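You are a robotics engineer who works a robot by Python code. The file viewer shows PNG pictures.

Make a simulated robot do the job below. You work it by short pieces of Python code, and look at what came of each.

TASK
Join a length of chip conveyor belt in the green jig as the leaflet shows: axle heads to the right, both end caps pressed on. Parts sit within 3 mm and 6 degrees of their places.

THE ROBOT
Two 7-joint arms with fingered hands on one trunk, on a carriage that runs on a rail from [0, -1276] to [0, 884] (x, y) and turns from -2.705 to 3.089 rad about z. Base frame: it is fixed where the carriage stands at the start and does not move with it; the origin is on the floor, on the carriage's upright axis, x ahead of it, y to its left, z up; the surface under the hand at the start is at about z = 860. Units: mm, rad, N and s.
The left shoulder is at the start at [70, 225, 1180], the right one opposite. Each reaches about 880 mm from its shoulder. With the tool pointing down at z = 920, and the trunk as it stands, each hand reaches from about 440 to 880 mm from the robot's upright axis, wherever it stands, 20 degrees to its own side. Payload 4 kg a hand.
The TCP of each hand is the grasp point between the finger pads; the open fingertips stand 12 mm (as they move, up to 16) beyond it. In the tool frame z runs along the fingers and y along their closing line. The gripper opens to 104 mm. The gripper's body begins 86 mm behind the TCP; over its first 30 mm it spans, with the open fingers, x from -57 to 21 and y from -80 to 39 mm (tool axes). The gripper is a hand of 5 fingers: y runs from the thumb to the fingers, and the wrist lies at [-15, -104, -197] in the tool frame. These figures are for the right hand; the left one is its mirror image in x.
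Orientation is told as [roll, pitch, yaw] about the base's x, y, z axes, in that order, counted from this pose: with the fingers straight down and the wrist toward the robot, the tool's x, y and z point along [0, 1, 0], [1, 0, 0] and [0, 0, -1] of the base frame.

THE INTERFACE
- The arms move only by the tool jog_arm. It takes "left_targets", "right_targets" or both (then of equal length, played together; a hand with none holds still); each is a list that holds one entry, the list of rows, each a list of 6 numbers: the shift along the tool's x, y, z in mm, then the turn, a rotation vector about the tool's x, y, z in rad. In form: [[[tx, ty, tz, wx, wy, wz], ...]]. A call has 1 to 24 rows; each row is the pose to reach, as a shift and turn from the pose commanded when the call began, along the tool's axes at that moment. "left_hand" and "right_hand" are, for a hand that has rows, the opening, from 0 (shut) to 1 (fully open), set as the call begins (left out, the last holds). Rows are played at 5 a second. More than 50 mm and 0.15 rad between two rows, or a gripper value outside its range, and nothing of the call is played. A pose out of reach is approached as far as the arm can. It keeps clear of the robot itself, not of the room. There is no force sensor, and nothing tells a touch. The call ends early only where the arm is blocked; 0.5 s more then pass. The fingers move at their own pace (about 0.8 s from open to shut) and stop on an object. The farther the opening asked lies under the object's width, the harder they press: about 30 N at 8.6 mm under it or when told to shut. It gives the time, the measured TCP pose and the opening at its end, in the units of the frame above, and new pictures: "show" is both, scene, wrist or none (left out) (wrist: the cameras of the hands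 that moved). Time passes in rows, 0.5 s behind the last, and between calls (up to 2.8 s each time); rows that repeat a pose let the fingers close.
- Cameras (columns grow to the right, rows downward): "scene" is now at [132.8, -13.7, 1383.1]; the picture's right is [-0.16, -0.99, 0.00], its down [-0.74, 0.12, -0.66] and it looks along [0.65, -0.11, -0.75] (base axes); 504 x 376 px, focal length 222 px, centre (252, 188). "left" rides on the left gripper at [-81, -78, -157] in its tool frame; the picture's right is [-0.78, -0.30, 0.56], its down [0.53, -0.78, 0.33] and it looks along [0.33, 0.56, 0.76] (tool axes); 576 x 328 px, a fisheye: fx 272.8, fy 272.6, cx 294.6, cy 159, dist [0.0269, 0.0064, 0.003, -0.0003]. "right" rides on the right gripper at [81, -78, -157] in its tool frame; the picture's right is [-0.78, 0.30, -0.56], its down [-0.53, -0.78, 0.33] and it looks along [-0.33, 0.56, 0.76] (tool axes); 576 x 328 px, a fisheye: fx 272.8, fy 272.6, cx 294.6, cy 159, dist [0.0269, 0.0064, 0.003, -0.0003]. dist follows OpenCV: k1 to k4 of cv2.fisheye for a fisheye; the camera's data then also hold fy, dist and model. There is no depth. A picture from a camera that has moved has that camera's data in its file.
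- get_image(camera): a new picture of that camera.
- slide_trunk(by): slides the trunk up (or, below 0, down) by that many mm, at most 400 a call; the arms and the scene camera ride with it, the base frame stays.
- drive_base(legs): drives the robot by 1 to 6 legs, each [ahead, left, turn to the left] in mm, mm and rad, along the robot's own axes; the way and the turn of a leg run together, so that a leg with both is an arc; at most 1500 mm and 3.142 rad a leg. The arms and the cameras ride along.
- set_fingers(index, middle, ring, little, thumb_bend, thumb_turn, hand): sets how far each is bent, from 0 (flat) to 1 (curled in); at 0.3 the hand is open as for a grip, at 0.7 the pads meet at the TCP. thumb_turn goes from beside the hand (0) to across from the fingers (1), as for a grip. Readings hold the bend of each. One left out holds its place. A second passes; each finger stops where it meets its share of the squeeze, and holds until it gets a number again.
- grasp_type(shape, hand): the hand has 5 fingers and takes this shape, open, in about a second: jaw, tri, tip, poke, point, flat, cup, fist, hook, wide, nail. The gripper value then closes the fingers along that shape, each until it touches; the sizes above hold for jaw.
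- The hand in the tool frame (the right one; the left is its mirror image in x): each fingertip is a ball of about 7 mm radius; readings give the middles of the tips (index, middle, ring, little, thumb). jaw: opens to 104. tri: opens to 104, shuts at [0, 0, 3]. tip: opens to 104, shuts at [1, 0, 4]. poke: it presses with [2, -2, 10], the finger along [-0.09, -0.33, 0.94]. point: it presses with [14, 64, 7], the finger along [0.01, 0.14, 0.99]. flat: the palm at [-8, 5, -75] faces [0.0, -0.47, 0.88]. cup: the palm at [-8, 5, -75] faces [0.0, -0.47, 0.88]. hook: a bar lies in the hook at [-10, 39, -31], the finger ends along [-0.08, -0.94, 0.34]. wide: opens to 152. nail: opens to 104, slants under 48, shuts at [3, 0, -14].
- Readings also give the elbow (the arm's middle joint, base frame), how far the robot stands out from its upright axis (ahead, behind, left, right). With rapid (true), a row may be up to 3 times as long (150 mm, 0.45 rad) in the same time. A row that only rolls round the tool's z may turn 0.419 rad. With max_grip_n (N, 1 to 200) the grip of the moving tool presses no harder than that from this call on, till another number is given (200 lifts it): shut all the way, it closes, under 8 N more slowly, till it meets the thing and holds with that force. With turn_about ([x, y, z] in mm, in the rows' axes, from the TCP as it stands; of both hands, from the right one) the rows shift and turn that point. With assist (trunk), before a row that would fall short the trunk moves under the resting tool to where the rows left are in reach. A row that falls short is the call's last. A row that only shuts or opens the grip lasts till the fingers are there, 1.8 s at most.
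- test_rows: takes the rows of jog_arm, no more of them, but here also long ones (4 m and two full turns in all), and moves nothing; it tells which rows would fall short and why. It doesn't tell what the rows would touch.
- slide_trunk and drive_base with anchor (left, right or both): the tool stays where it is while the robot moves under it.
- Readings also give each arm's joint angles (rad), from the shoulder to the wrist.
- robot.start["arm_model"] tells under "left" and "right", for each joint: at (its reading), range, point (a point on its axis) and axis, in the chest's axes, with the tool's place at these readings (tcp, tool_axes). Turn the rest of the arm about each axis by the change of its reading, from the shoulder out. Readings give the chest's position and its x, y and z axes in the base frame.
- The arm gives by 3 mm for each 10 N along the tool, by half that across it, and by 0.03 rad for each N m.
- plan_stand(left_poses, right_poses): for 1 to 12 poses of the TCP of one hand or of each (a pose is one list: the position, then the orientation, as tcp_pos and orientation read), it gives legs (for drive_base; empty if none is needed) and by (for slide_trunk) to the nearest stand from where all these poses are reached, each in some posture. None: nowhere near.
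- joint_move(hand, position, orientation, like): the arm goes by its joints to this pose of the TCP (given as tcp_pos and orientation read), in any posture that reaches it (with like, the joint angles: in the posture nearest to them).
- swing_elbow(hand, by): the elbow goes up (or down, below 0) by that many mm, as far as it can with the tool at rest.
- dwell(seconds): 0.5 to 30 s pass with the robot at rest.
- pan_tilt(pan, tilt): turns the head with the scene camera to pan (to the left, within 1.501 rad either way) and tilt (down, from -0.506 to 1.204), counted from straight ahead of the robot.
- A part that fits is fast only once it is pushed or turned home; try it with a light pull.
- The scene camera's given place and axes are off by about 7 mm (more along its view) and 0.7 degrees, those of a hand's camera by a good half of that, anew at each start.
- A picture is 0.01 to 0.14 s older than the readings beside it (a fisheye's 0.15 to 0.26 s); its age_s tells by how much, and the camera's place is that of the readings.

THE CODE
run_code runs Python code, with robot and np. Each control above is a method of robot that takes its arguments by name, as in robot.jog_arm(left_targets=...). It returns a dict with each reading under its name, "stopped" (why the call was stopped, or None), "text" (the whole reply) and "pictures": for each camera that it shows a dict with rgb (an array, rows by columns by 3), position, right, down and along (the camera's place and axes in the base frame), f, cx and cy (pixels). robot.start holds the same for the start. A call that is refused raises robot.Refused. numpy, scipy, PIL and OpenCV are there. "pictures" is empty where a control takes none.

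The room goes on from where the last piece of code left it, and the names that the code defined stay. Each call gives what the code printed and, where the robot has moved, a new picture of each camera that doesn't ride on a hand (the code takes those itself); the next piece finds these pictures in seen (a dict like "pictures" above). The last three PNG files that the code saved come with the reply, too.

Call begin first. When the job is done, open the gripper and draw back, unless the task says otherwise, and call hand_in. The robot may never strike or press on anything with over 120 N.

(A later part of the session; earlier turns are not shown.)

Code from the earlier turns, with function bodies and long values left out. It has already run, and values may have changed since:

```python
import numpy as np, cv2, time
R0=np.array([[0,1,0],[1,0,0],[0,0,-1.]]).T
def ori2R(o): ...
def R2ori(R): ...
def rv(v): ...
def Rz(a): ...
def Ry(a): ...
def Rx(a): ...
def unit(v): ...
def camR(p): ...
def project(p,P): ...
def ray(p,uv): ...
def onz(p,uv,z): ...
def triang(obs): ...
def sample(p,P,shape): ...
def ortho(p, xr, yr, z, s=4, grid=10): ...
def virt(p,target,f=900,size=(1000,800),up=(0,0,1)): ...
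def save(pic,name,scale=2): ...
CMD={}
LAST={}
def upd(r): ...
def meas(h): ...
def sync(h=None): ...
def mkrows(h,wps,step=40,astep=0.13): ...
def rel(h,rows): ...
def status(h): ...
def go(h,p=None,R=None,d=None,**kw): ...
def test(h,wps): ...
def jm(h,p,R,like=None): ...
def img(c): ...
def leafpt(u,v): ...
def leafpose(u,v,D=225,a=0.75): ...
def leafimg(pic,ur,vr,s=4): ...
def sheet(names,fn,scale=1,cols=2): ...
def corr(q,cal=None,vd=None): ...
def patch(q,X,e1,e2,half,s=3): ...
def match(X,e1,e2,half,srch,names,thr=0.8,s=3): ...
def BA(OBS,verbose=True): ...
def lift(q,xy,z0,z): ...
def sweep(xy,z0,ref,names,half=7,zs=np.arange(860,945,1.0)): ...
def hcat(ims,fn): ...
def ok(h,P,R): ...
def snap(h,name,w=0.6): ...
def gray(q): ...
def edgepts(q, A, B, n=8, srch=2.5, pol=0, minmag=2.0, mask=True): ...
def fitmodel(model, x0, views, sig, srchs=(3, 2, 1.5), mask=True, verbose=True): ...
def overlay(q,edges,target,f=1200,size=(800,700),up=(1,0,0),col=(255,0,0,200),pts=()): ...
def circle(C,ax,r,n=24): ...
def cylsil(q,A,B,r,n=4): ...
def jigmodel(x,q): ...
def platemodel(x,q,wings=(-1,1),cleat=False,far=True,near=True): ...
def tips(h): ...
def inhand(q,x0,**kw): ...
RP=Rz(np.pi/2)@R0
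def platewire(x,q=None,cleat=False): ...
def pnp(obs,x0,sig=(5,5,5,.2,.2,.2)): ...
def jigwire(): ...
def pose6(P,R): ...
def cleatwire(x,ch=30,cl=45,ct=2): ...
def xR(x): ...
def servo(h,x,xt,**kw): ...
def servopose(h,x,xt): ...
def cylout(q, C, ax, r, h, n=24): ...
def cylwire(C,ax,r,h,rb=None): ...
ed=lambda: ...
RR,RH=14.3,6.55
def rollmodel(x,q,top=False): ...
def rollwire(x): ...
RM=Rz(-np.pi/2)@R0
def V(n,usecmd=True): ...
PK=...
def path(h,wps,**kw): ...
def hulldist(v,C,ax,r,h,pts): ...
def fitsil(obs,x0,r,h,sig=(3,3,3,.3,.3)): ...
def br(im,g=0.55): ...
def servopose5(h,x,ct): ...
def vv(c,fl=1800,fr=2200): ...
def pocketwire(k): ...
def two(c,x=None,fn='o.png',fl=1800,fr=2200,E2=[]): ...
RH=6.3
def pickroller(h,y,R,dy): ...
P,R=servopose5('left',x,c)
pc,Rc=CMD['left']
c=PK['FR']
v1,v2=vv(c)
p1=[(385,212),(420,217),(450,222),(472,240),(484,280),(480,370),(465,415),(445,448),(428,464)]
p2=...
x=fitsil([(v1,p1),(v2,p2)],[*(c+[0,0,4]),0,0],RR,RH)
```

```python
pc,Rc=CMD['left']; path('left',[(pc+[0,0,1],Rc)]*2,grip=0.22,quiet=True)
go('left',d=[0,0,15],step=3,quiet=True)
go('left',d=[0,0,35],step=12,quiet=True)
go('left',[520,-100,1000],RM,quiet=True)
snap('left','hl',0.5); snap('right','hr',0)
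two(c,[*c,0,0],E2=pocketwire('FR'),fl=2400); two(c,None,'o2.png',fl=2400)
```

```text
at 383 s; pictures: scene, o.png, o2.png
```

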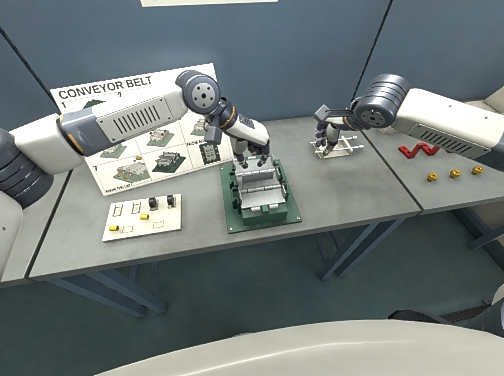

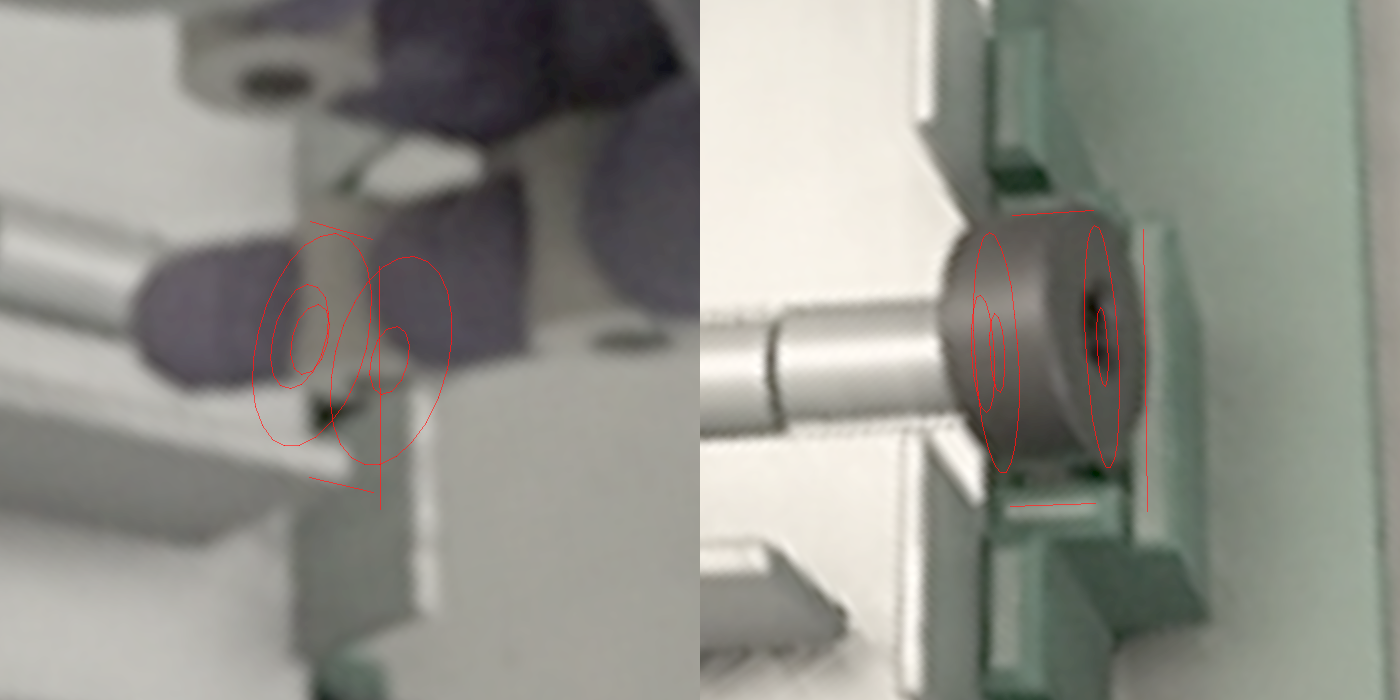

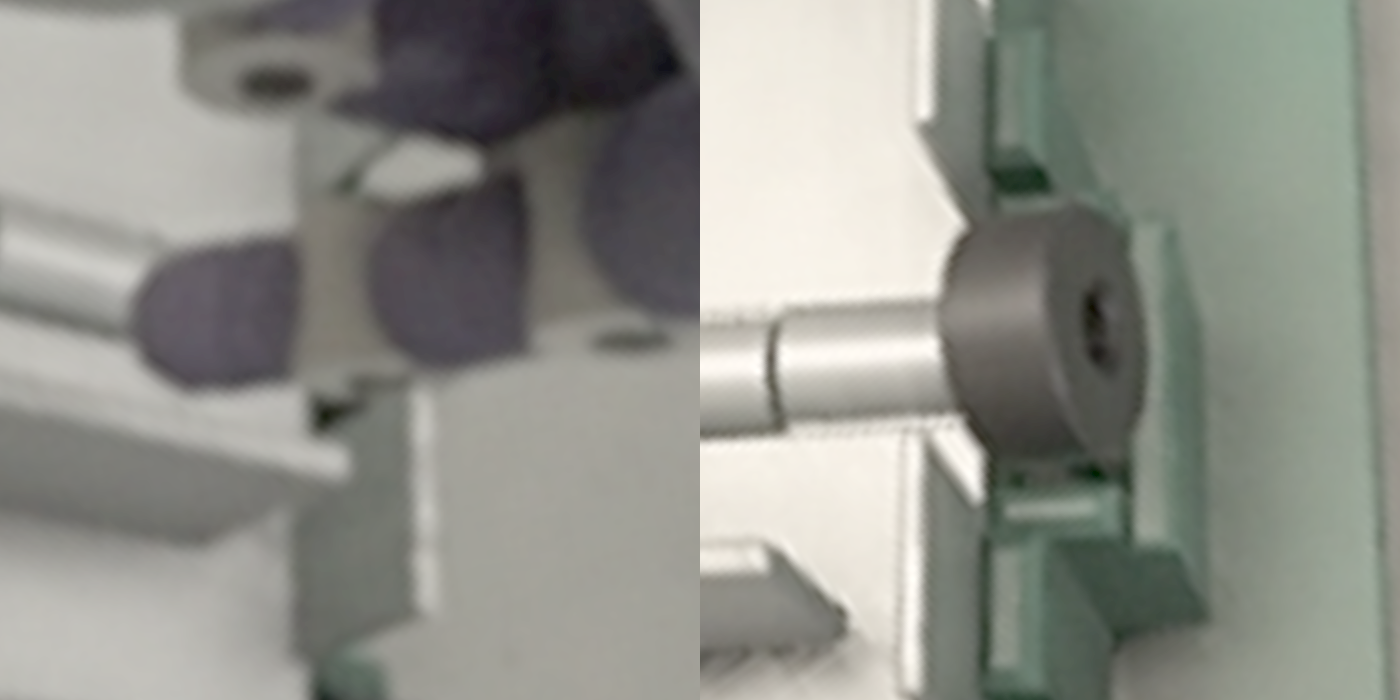

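```python
R=Rx(0.4)@RM
go('left',[560,-170,1000],R,grip=0.5,quiet=True)
upd(robot.dwell(seconds=0.5))
it=np.array(LAST['left_fingertips'][0]); print(it,LAST['left_fingertips'][4])
tgt=np.array([560,-206,921.0]); P=tgt-R@it
assert ok('left',P,R)
go('left',P+[0,0,30],R,quiet=True)
go('left',P,R,step=6)
snap('left','hl',0.5); snap('right','hr',0); print(tips('left')[[0,4]])
two(c,None,'o2.png')
```

```text
[ 0.1 32.8  4.1] [-0.2, -34.3, 2.8]
left t=387.7 tcp [ 558.7 -176.1  937.7] err [-1.2   1.29  0.15] rerr [0.002, 0.0, 0.002] gap 51.4 stop None
[[ 558.93 -204.6   921.12]
 [ 558.58 -143.33  948.51]]
at 388 s; pictures: scene, o2.png
```

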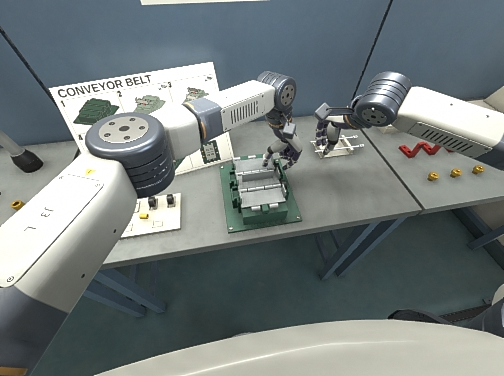

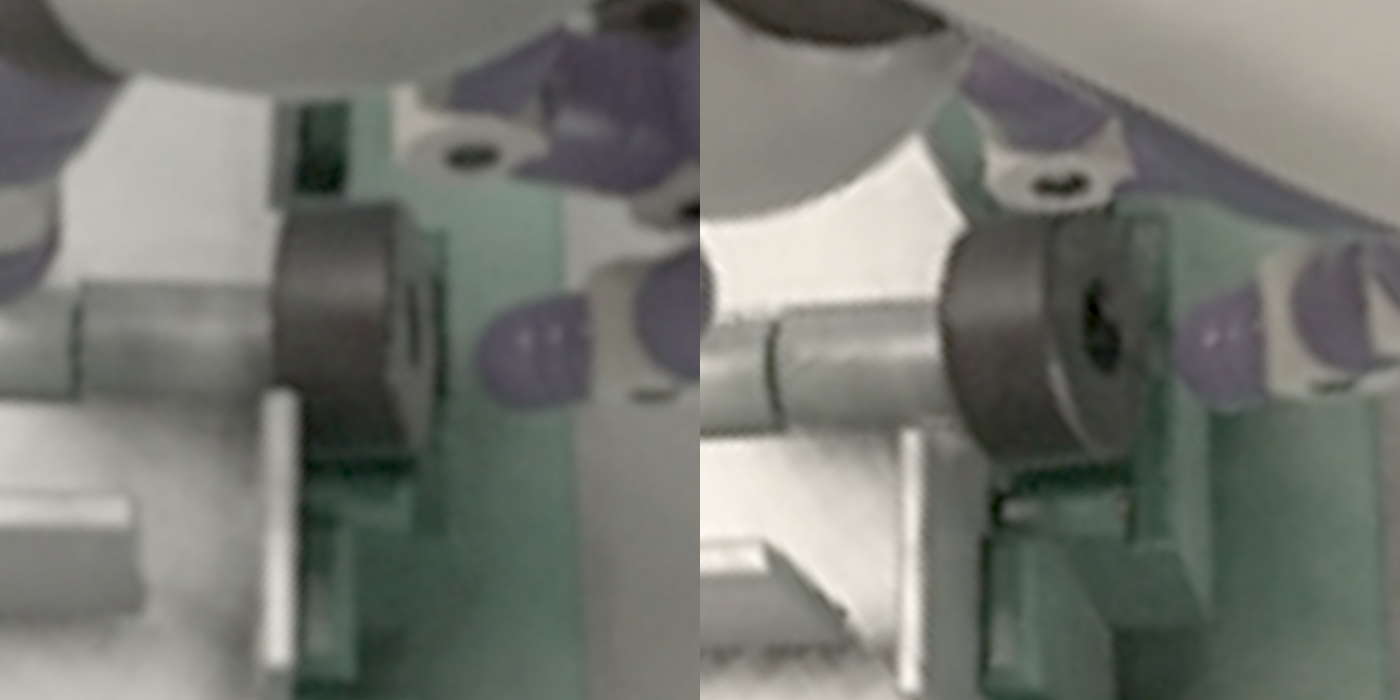

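```python
go('left',d=[1,0,-1.5],quiet=True)
go('left',d=[0,9,0],step=1.5)
snap('left','hl',0.5); snap('right','hr',0); print(tips('left')[[0,4]])
two(c,None,'o2.png')
```

```text
left t=390.2 tcp [ 560.2 -167.3  935.6] err [-0.7   1.09 -0.45] rerr [0.001, -0.001, 0.0] gap 51.9 stop None
[[ 560.33 -196.74  918.45]
 [ 559.88 -134.63  946.41]]
at 391 s; pictures: scene, o2.png
```

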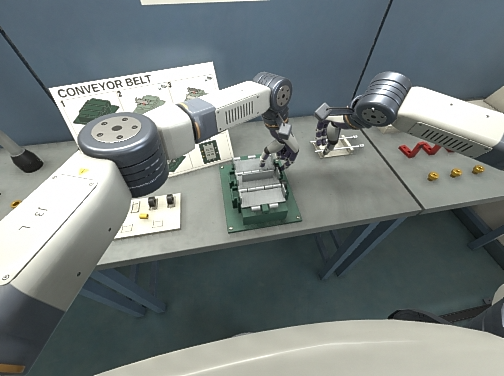

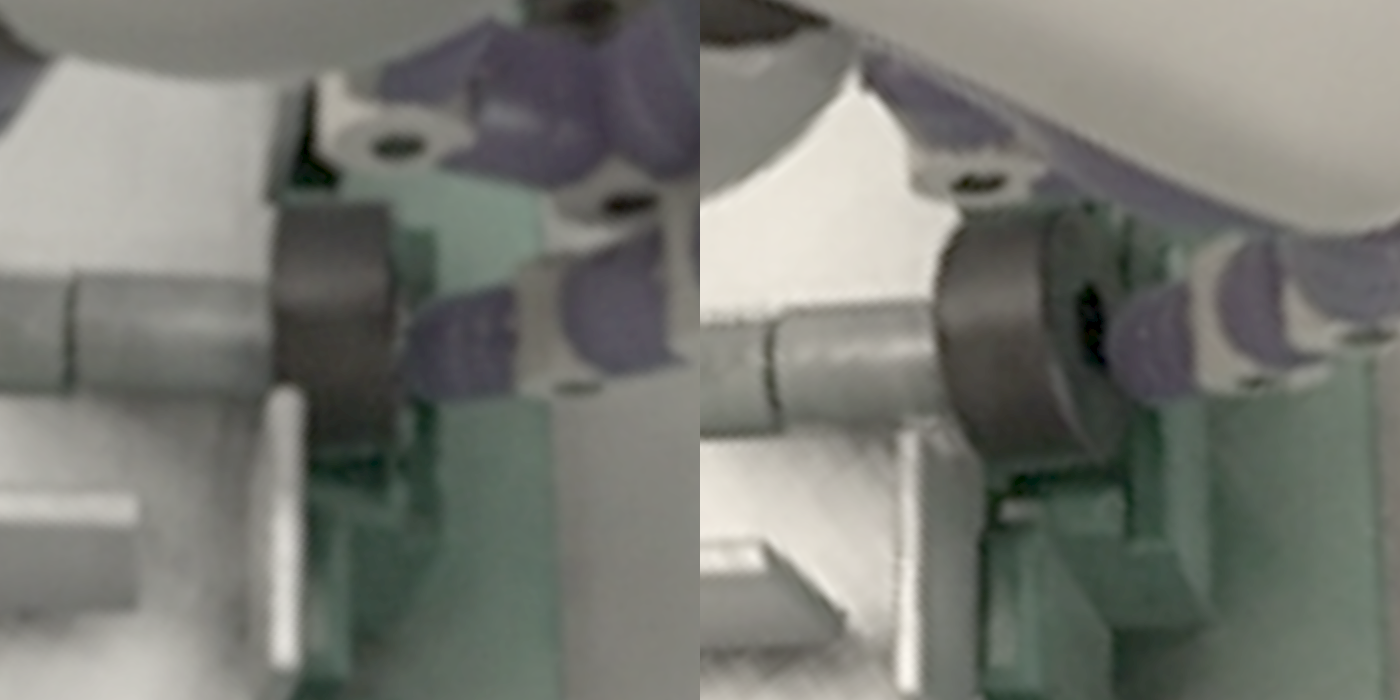

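```python
go('left',d=[0,3,0],step=1)
snap('left','hl',0.5); snap('right','hr',0); print(tips('left')[[0,4]])
two(c,None,'o2.png')
```

```text
left t=391.6 tcp [ 560.  -164.5  935.9] err [-0.9   0.89 -0.15] rerr [0.001, -0.001, 0.0] gap 51.8 stop None
[[ 559.83 -193.78  919.54]
 [ 559.68 -131.83  947.11]]
at 392 s; pictures: scene, o2.png
```

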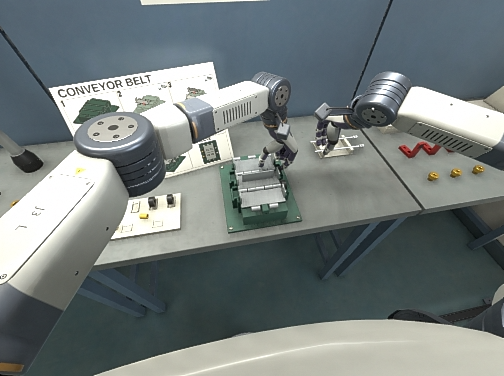

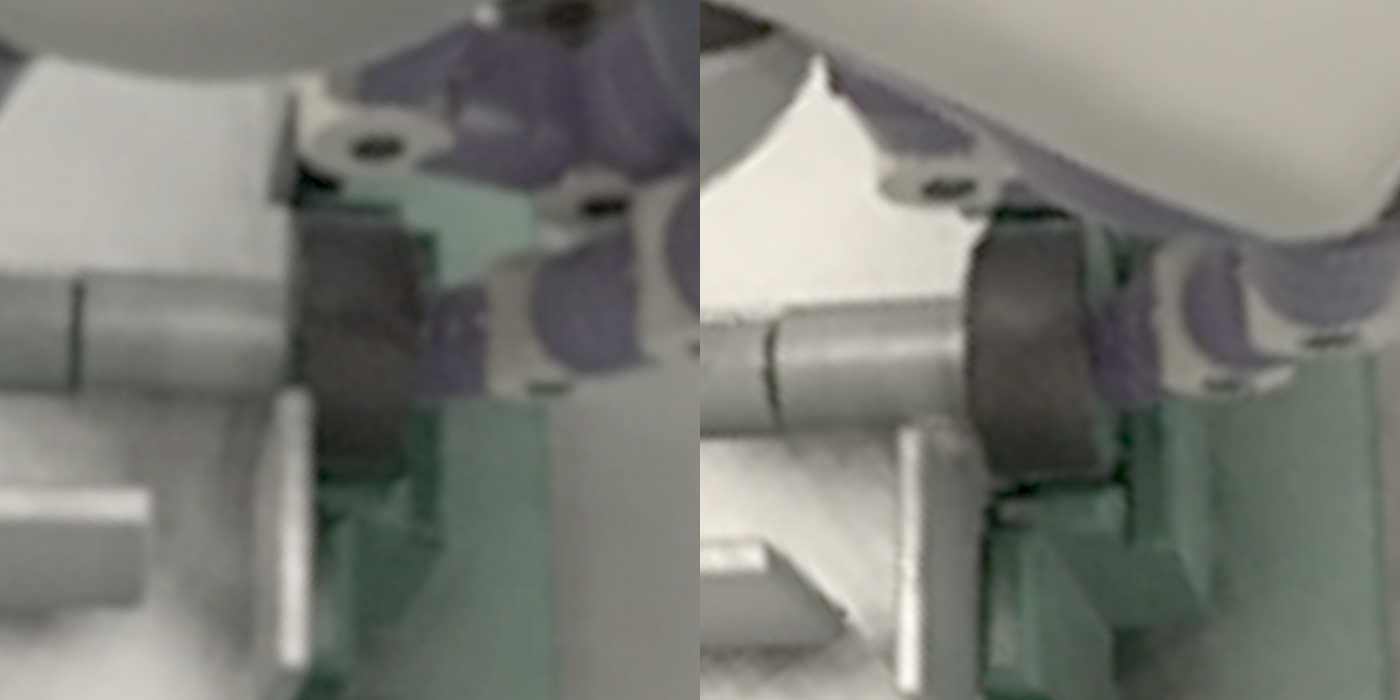

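```python
go('left',d=[0,-12,0],step=3,quiet=True)
go('left',d=[0,0,70],step=12,quiet=True)
snap('right','hr',0.5)
br(overlay(V('hr'),rollwire([*PK['NR'],0,0])+rollwire([*PK['FR'],0,0]),[527,-184,919],1800,(700,900))).save('o.png')
go('left',[530,50,1030],RM,quiet=True)
go('left',[500,380,1060],R0,quiet=True)
upd(robot.grasp_type(shape='tip',hand='right'))
go('right',[540,-200,1030],RP,grip=0.22,quiet=True)
test('right',[([527.6,188.9,1000],RP),([527.6,188.9,897],RP)])
```

```text
every row is in reach
right fingertips at the last pose, as now bent (base frame): [[526.0, 207.0, 892.0], [535.0, 185.0, 943.0], [552.0, 182.0, 952.0], [564.0, 181.0, 958.0], [526.0, 170.0, 893.0]]
at 405 s; pictures: scene, o.png
```

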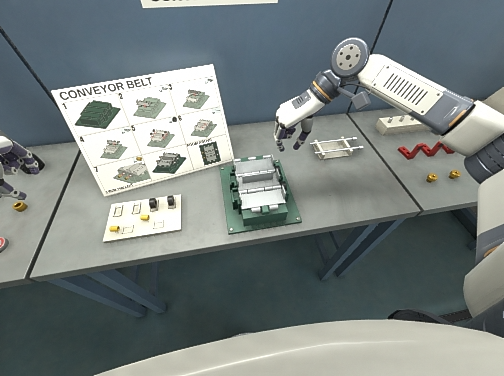

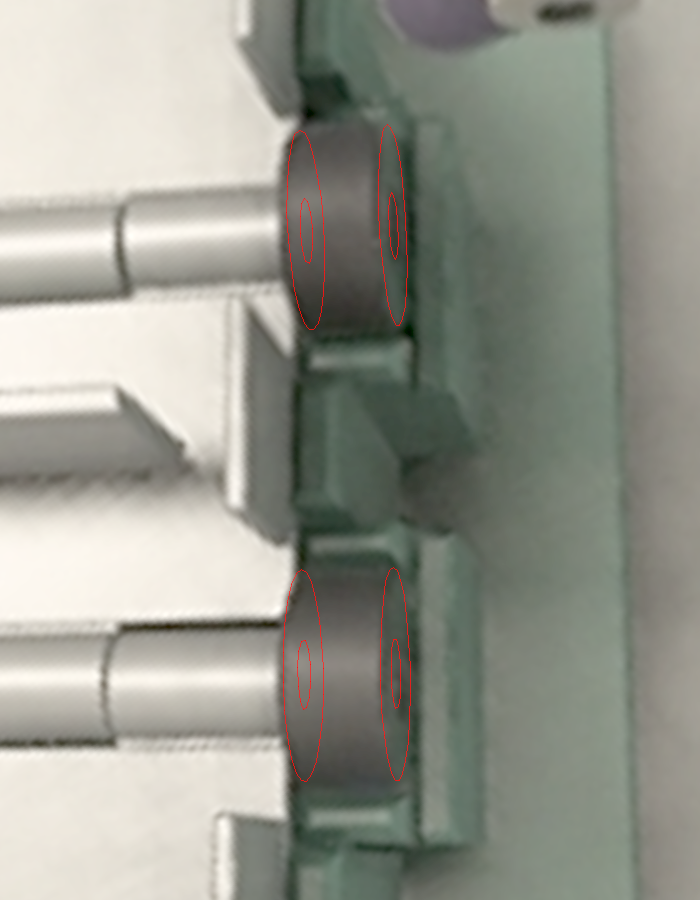

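```python
def pickroller(h,y,R,dy,dz,F):
    C=np.array([527.6,y,886.0])
    G=C+[1.0,dy,dz+3.6]
    go(h,G+[0,0,60],R,grip=0.22,quiet=True)
    snap(h,'g0',0.5)
    go(h,G,R,step=9,quiet=True)
    upd(robot.dwell(seconds=0.5)); status(h); print(tips(h)[[0,4]]-C)
    path(h,[(G,R)]*7,grip=0.04,max_grip_n=F,quiet=True); status(h); print(tips(h)[[0,4]]-C)
    snap(h,'g',0.5)
    go(h,d=[0,0,25],step=6,quiet=True)
    snap(h,'g2',0.5); status(h); print(tips(h)[[0,4]]-C-[0,0,25])
    hcat([br(overlay(V('g0'),rollwire([*C,0,0]),C,1800,(400,600))),br(overlay(V('g'),rollwire([*C,0,0]),C,1800,(550,600))),br(overlay(V('g2'),rollwire([*(C+[0,0,25]),0,0]),C+[0,0,25],1800,(550,600)))],'g.png')
    return G-C
go('right',[527.6,188.9,1020],RP,quiet=True)
off=pickroller('right',188.9,RP,0.5,10,3)
```

```text
right t=410.8 tcp [528.  189.1 898.6] err [-0.6 -0.3 -1. ] rerr [0.003, -0.001, 0.001] gap 23.3 stop None
[[  0.18  17.71   8.55]
 [  0.53 -18.59   9.84]]
right t=412.8 tcp [527.9 189.3 898.4] err [-0.7 -0.1 -1.2] rerr [0.003, -0.001, -0.001] gap 9.0 stop None
[[ -0.79  12.61   7.94]
 [ -0.21 -14.29   9.66]]
right t=415.2 tcp [527.6 188.8 922.7] err [-1.  -0.6 -1.9] rerr [0.003, -0.001, -0.001] gap 8.6 stop None
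[[ -1.09  12.11   7.24]
 [  0.19 -14.29   7.96]]
at 415 s; pictures: scene, g.png
```

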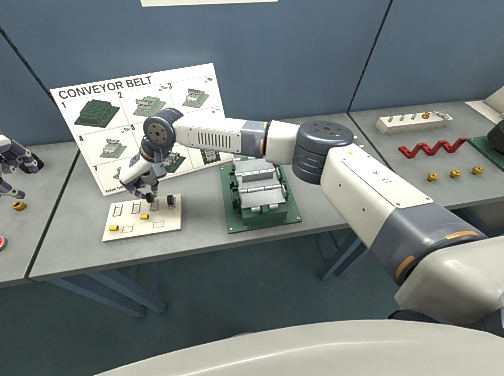

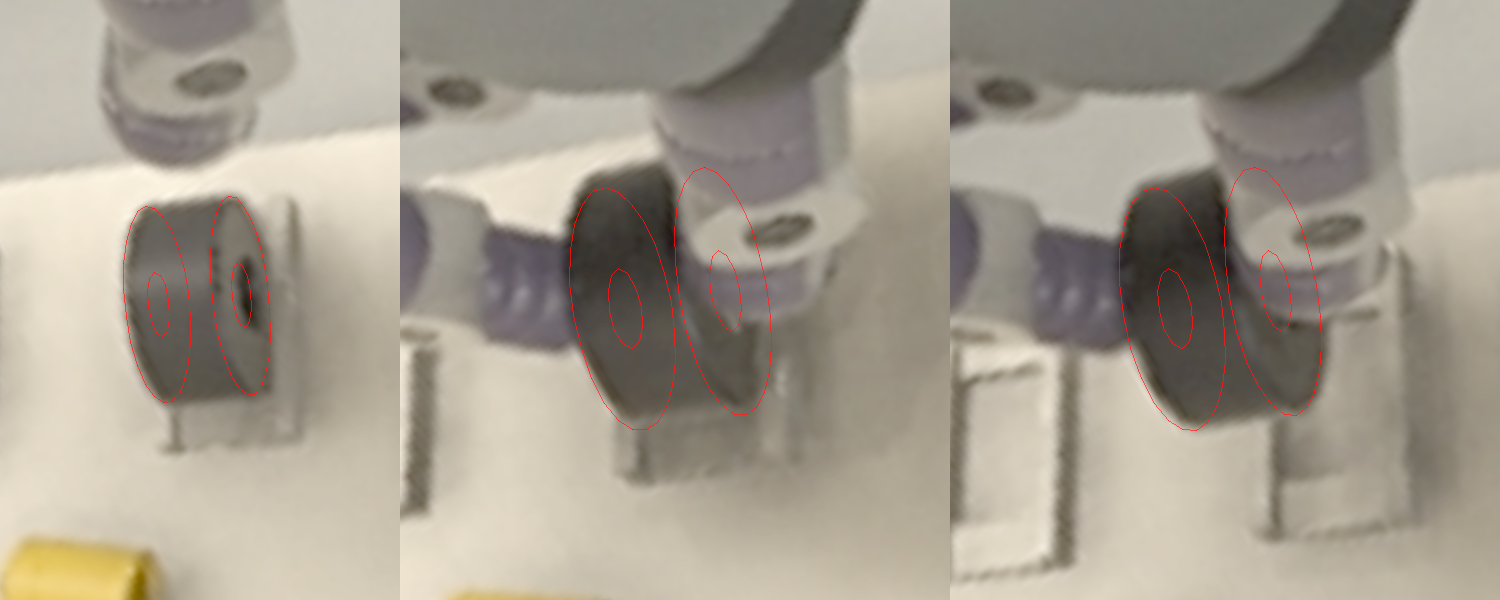

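```python
c=PK['NL']+[0,0,24]
pc,Rc=CMD['right']; P=c+off
path('right',[(pc+[0,0,70],Rc),(P+[0,0,35],Rc)],step=30,quiet=True)
go('right',P,step=10)
assert ok('left',[500,75,1000],R0)
go('left',[500,75,1000],R0,quiet=True)
snap('left','hl',0.5); snap('right','hr',0)
two(c,[*c,0,0],E2=pocketwire('NL'),fl=2200,fr=1800); two(c,None,'o2.png',fl=2200,fr=1800); print(tips('right')[[0,4]]-c)
```

```text
right t=419.1 tcp [496.8 -49.3 955.6] err [-0.1 -1.5 -1. ] rerr [0.002, 0.0, 0.002] gap 8.2 stop None
[[ -0.41   9.81   8.12]
 [  0.82 -15.29   9.07]]
at 422 s; pictures: scene, o.png, o2.png
```

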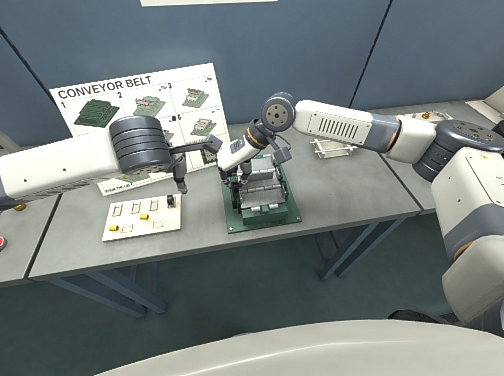

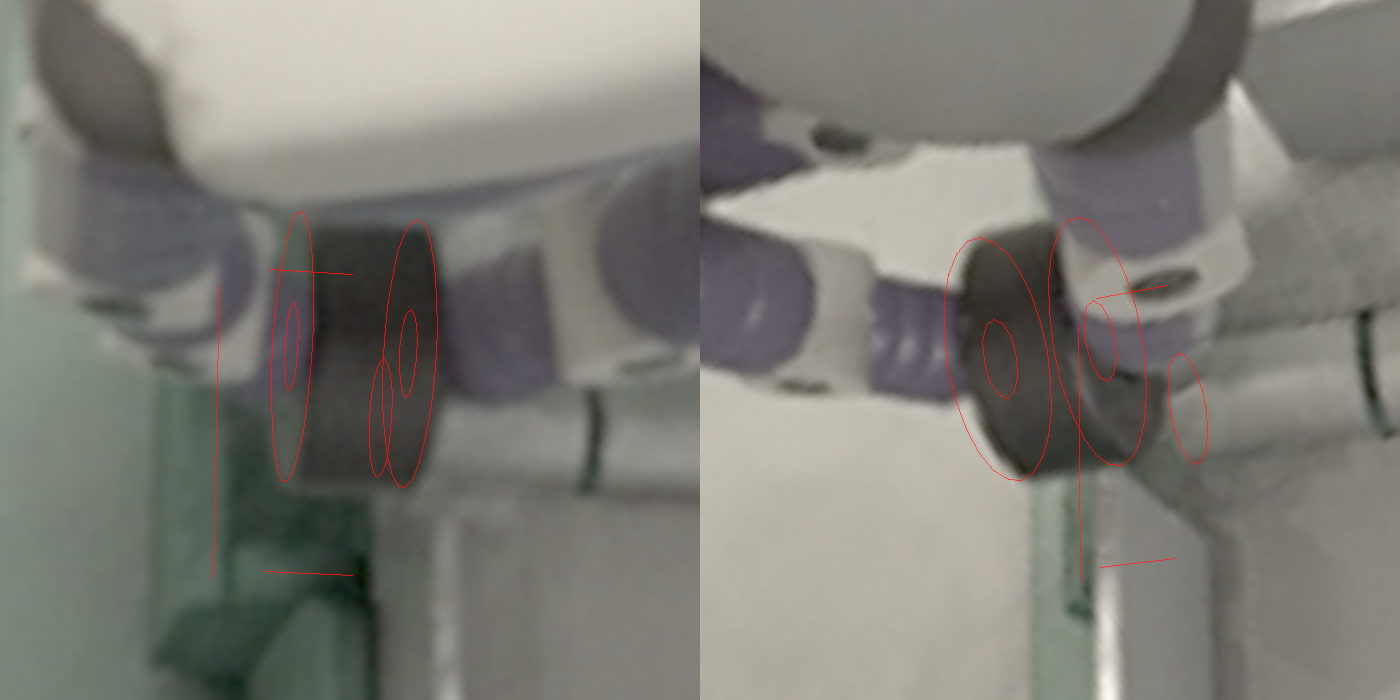

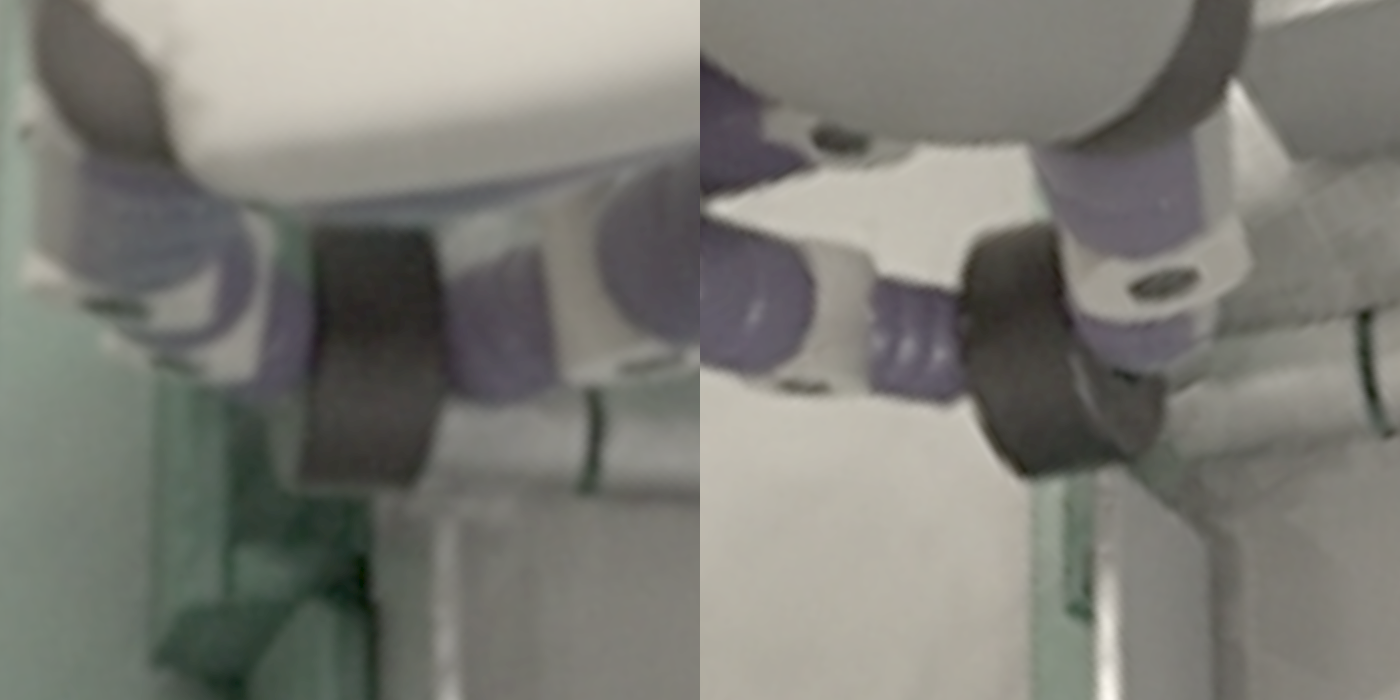

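```python
v1,v2=vv(c,2200,1800)
p1=[(325,226),(375,227),(420,229),(435,250),(442,300),(442,380),(432,440),(420,480),(400,489),(350,487),(300,485)]
p2=[(a-700,b) for a,b in [(1045,224),(1010,231),(980,243),(963,270),(960,310),(968,370),(985,420),(1010,462),(1035,478),(1080,471),(1125,462),(1155,440),(1166,400)]]
x=fitsil([(v1,p1),(v2,p2)],[*c,0,0],RR,RH)
print((tips('right')[[0,4]]-x[:3])@Rz(x[3])@Rx(x[4]))
two(c,x,'o1.png',fl=2200,fr=1800)
c=PK['NL']+[0,-0.5,9]
P,R=servopose5('right',x,c)
path('right',[(P+[0,0,12],R),(P,R)],step=3,astep=0.04)
snap('left','hl',0.5); snap('right','hr',0); status('right')
two(c,[*c,0,0],E2=pocketwire('NL'),fl=2200,fr=1800); two(c,None,'o2.png',fl=2200,fr=1800); print(tips('right')[[0,4]])
```

```text
pose [496.65 -49.36 940.96] [ 3.   -0.69] sd [0.17 0.23 0.3 ] [1.19 1.2 ] rms mm 0.429
[[ -0.6   10.79  10.3 ]
 [ -0.68 -14.35  10.94]]
right t=423.4 tcp [495.  -47.5 943.2] err [-1.23 -0.06 -0.46] rerr [-0.001, 0.002, 0.003] gap 8.2 stop None
right t=423.9 tcp [495.1 -47.5 943. ] err [-1.13 -0.06 -0.66] rerr [-0.001, 0.002, 0.003] gap 8.2 stop None
[[494.63 -36.51 938.42]
 [494.58 -61.65 939.14]]
at 424 s; pictures: scene, o1.png, o.png, o2.png
```

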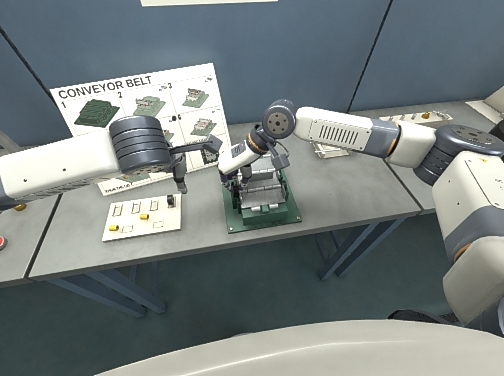

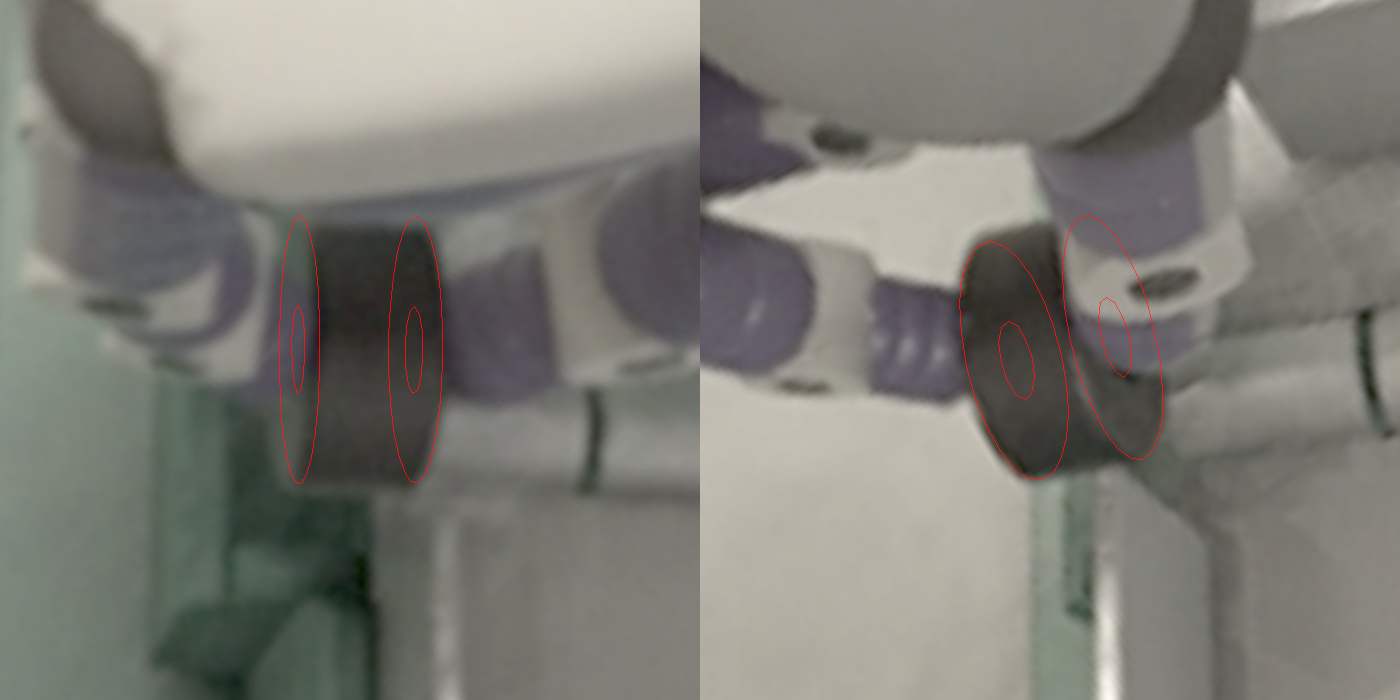

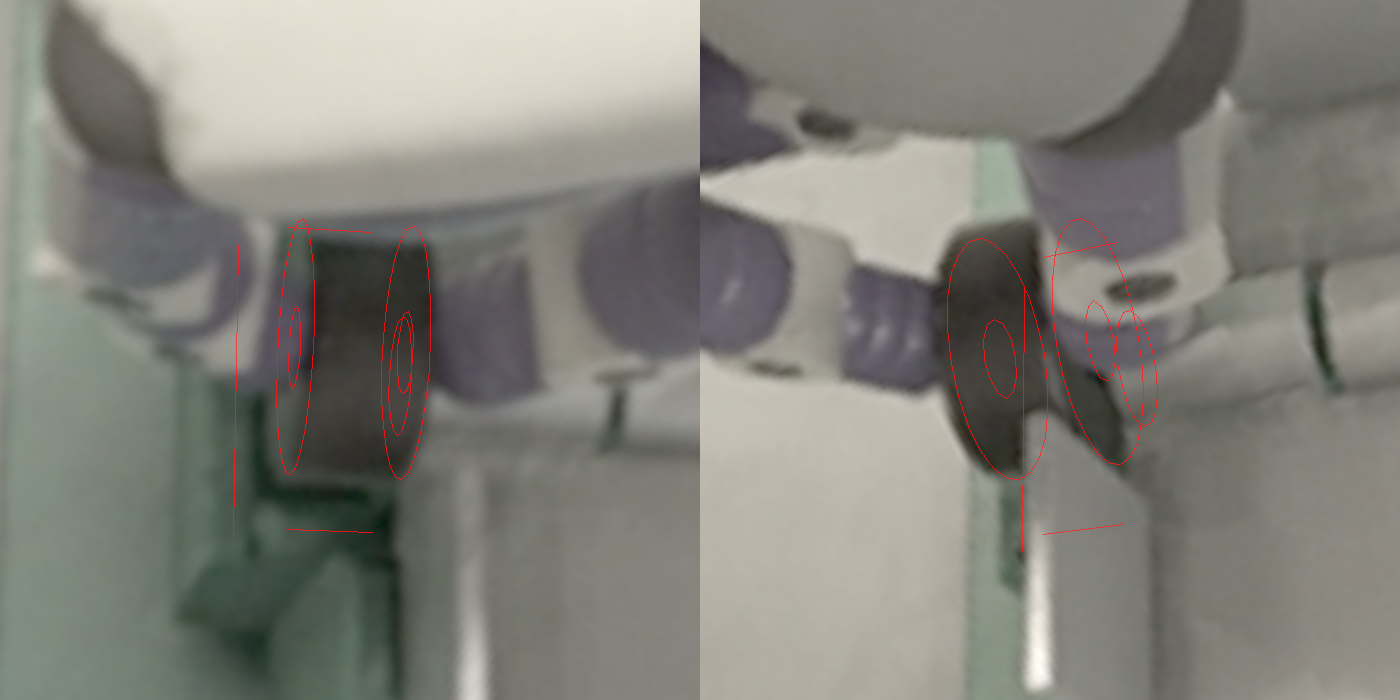

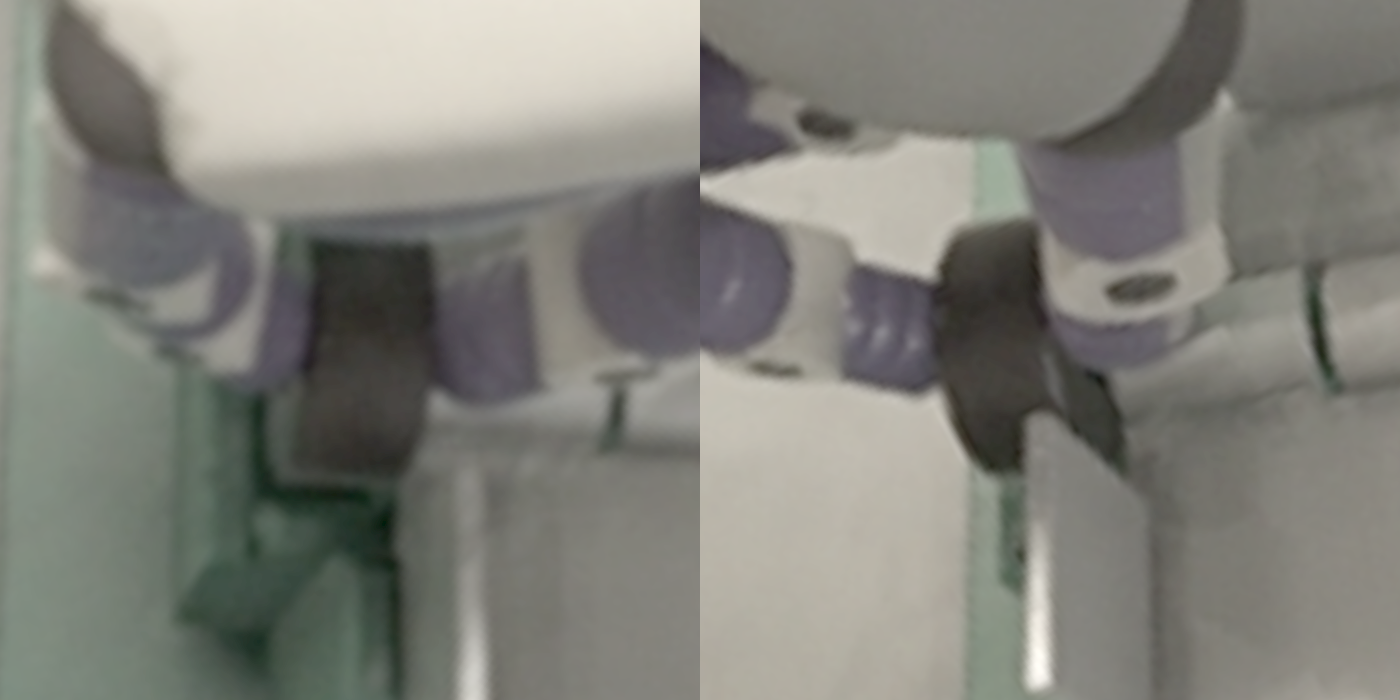

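```python
pc,Rc=CMD['right']
go('right',pc+[0.3,-0.5,-3.5],Rz(0.02)@Rx(-0.015)@Rc,step=1.5,quiet=True)
upd(robot.dwell(seconds=0.5)); status('right')
pc,Rc=CMD['right']; path('right',[(pc,Rc)]*3,grip=0.16)
snap('left','hl',0.5); snap('right','hr',0)
c=PK['NL']
two(c,[*c,0,0],E2=pocketwire('NL'),fl=2200,fr=1800); two(c,None,'o2.png',fl=2200,fr=1800); print(tips('right')[[0,4]])
```

```text
right t=425.3 tcp [495.6 -47.  938.6] err [-0.93  0.94 -1.56] rerr [0.002, 0.005, 0.001] gap 8.2 stop None
right t=426.6 tcp [495.6 -47.1 938.5] err [-0.93  0.84 -1.66] rerr [0.002, 0.005, 0.001] gap 15.6 stop None
[[495.34 -32.09 933.59]
 [495.04 -64.99 936.42]]
at 427 s; pictures: scene, o.png, o2.png
```

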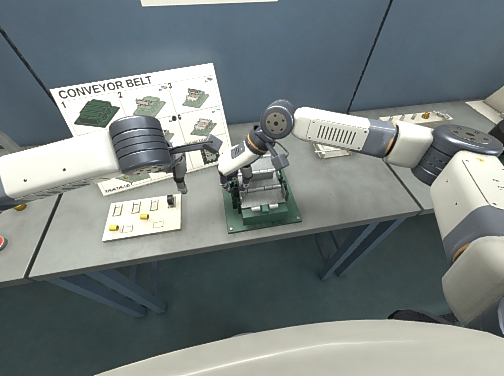

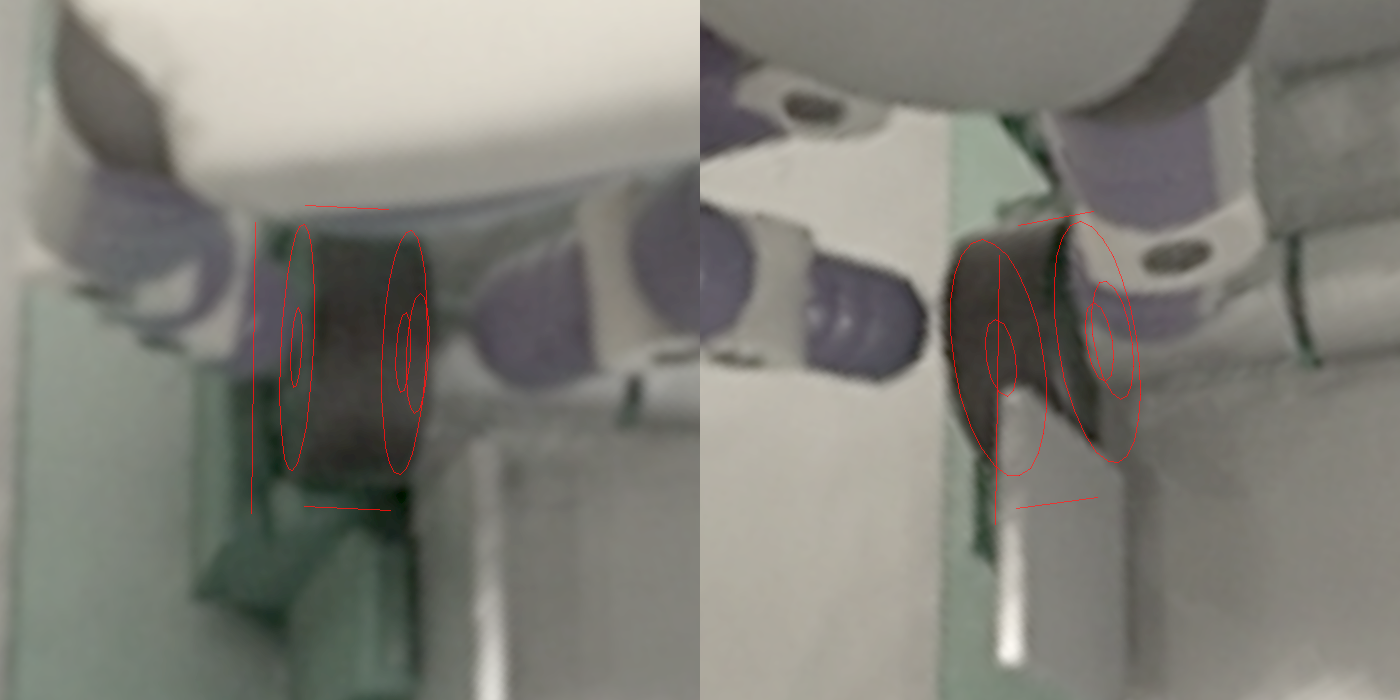

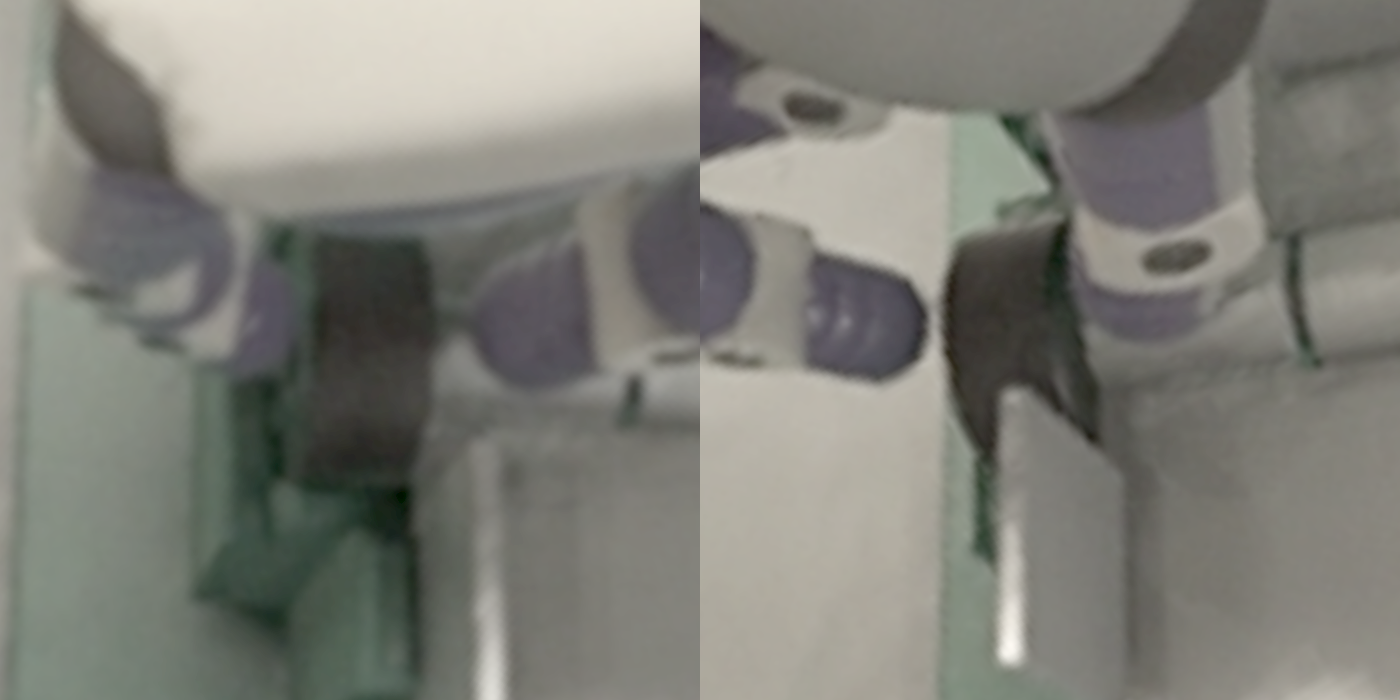

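```python
pc,Rc=CMD['right']; path('right',[(pc+[0,0,2],Rc)]*2,grip=0.22,quiet=True)
go('right',d=[0,0,60],step=12,quiet=True)
go('left',[500,340,1050],R0,quiet=True)
go('right',[527.6,138.9,1000],RP,quiet=True)
off=pickroller('right',138.9,RP,0.5,10,3)
assert LAST['right_finger_gap']>6
c=PK['FL']+[0,0,24]
pc,Rc=CMD['right']; P=c+off+[0,1,1]
path('right',[(pc+[0,0,75],Rc),(P+[0,0,35],Rc)],step=30,quiet=True)
go('right',P,step=10)
assert ok('left',[540,75,1000],R0)
go('left',[540,75,1000],R0,quiet=True)
snap('left','hl',0.5); snap('right','hr',0)
two(c,[*c,0,0],E2=pocketwire('FL'),fl=2200,fr=1800); two(c,None,'o2.png',fl=2200,fr=1800); print(tips('right')[[0,4]]-c)
```

```text
right t=436.7 tcp [528.6 139.  898.6] err [ 0.  -0.4 -1. ] rerr [0.002, 0.008, 0.005] gap 22.0 stop None
[[  1.67  18.91   8.93]
 [  1.28 -19.99   9.26]]
right t=438.9 tcp [527.9 139.7 898.5] err [-0.7  0.3 -1.1] rerr [0.001, 0.004, 0.003] gap 6.0 stop None
[[ -0.86  11.5    7.22]
 [ -0.06 -13.5    9.99]]
right t=441.3 tcp [527.9 139.6 924.1] err [-0.7  0.2 -0.5] rerr [0.002, 0.008, 0.005] gap 6.1 stop None
[[ -0.9   11.4    7.83]
 [ -0.05 -13.6   10.57]]
right t=445.0 tcp [560.6 -48.1 956.1] err [ 0.1 -1.3 -1.5] rerr [0.002, 0.003, 0.006] gap 5.3 stop None
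[[ -0.26  11.31   6.32]
 [  0.96 -14.39   8.77]]
at 447 s; pictures: scene, g.png, o.png, o2.png
```

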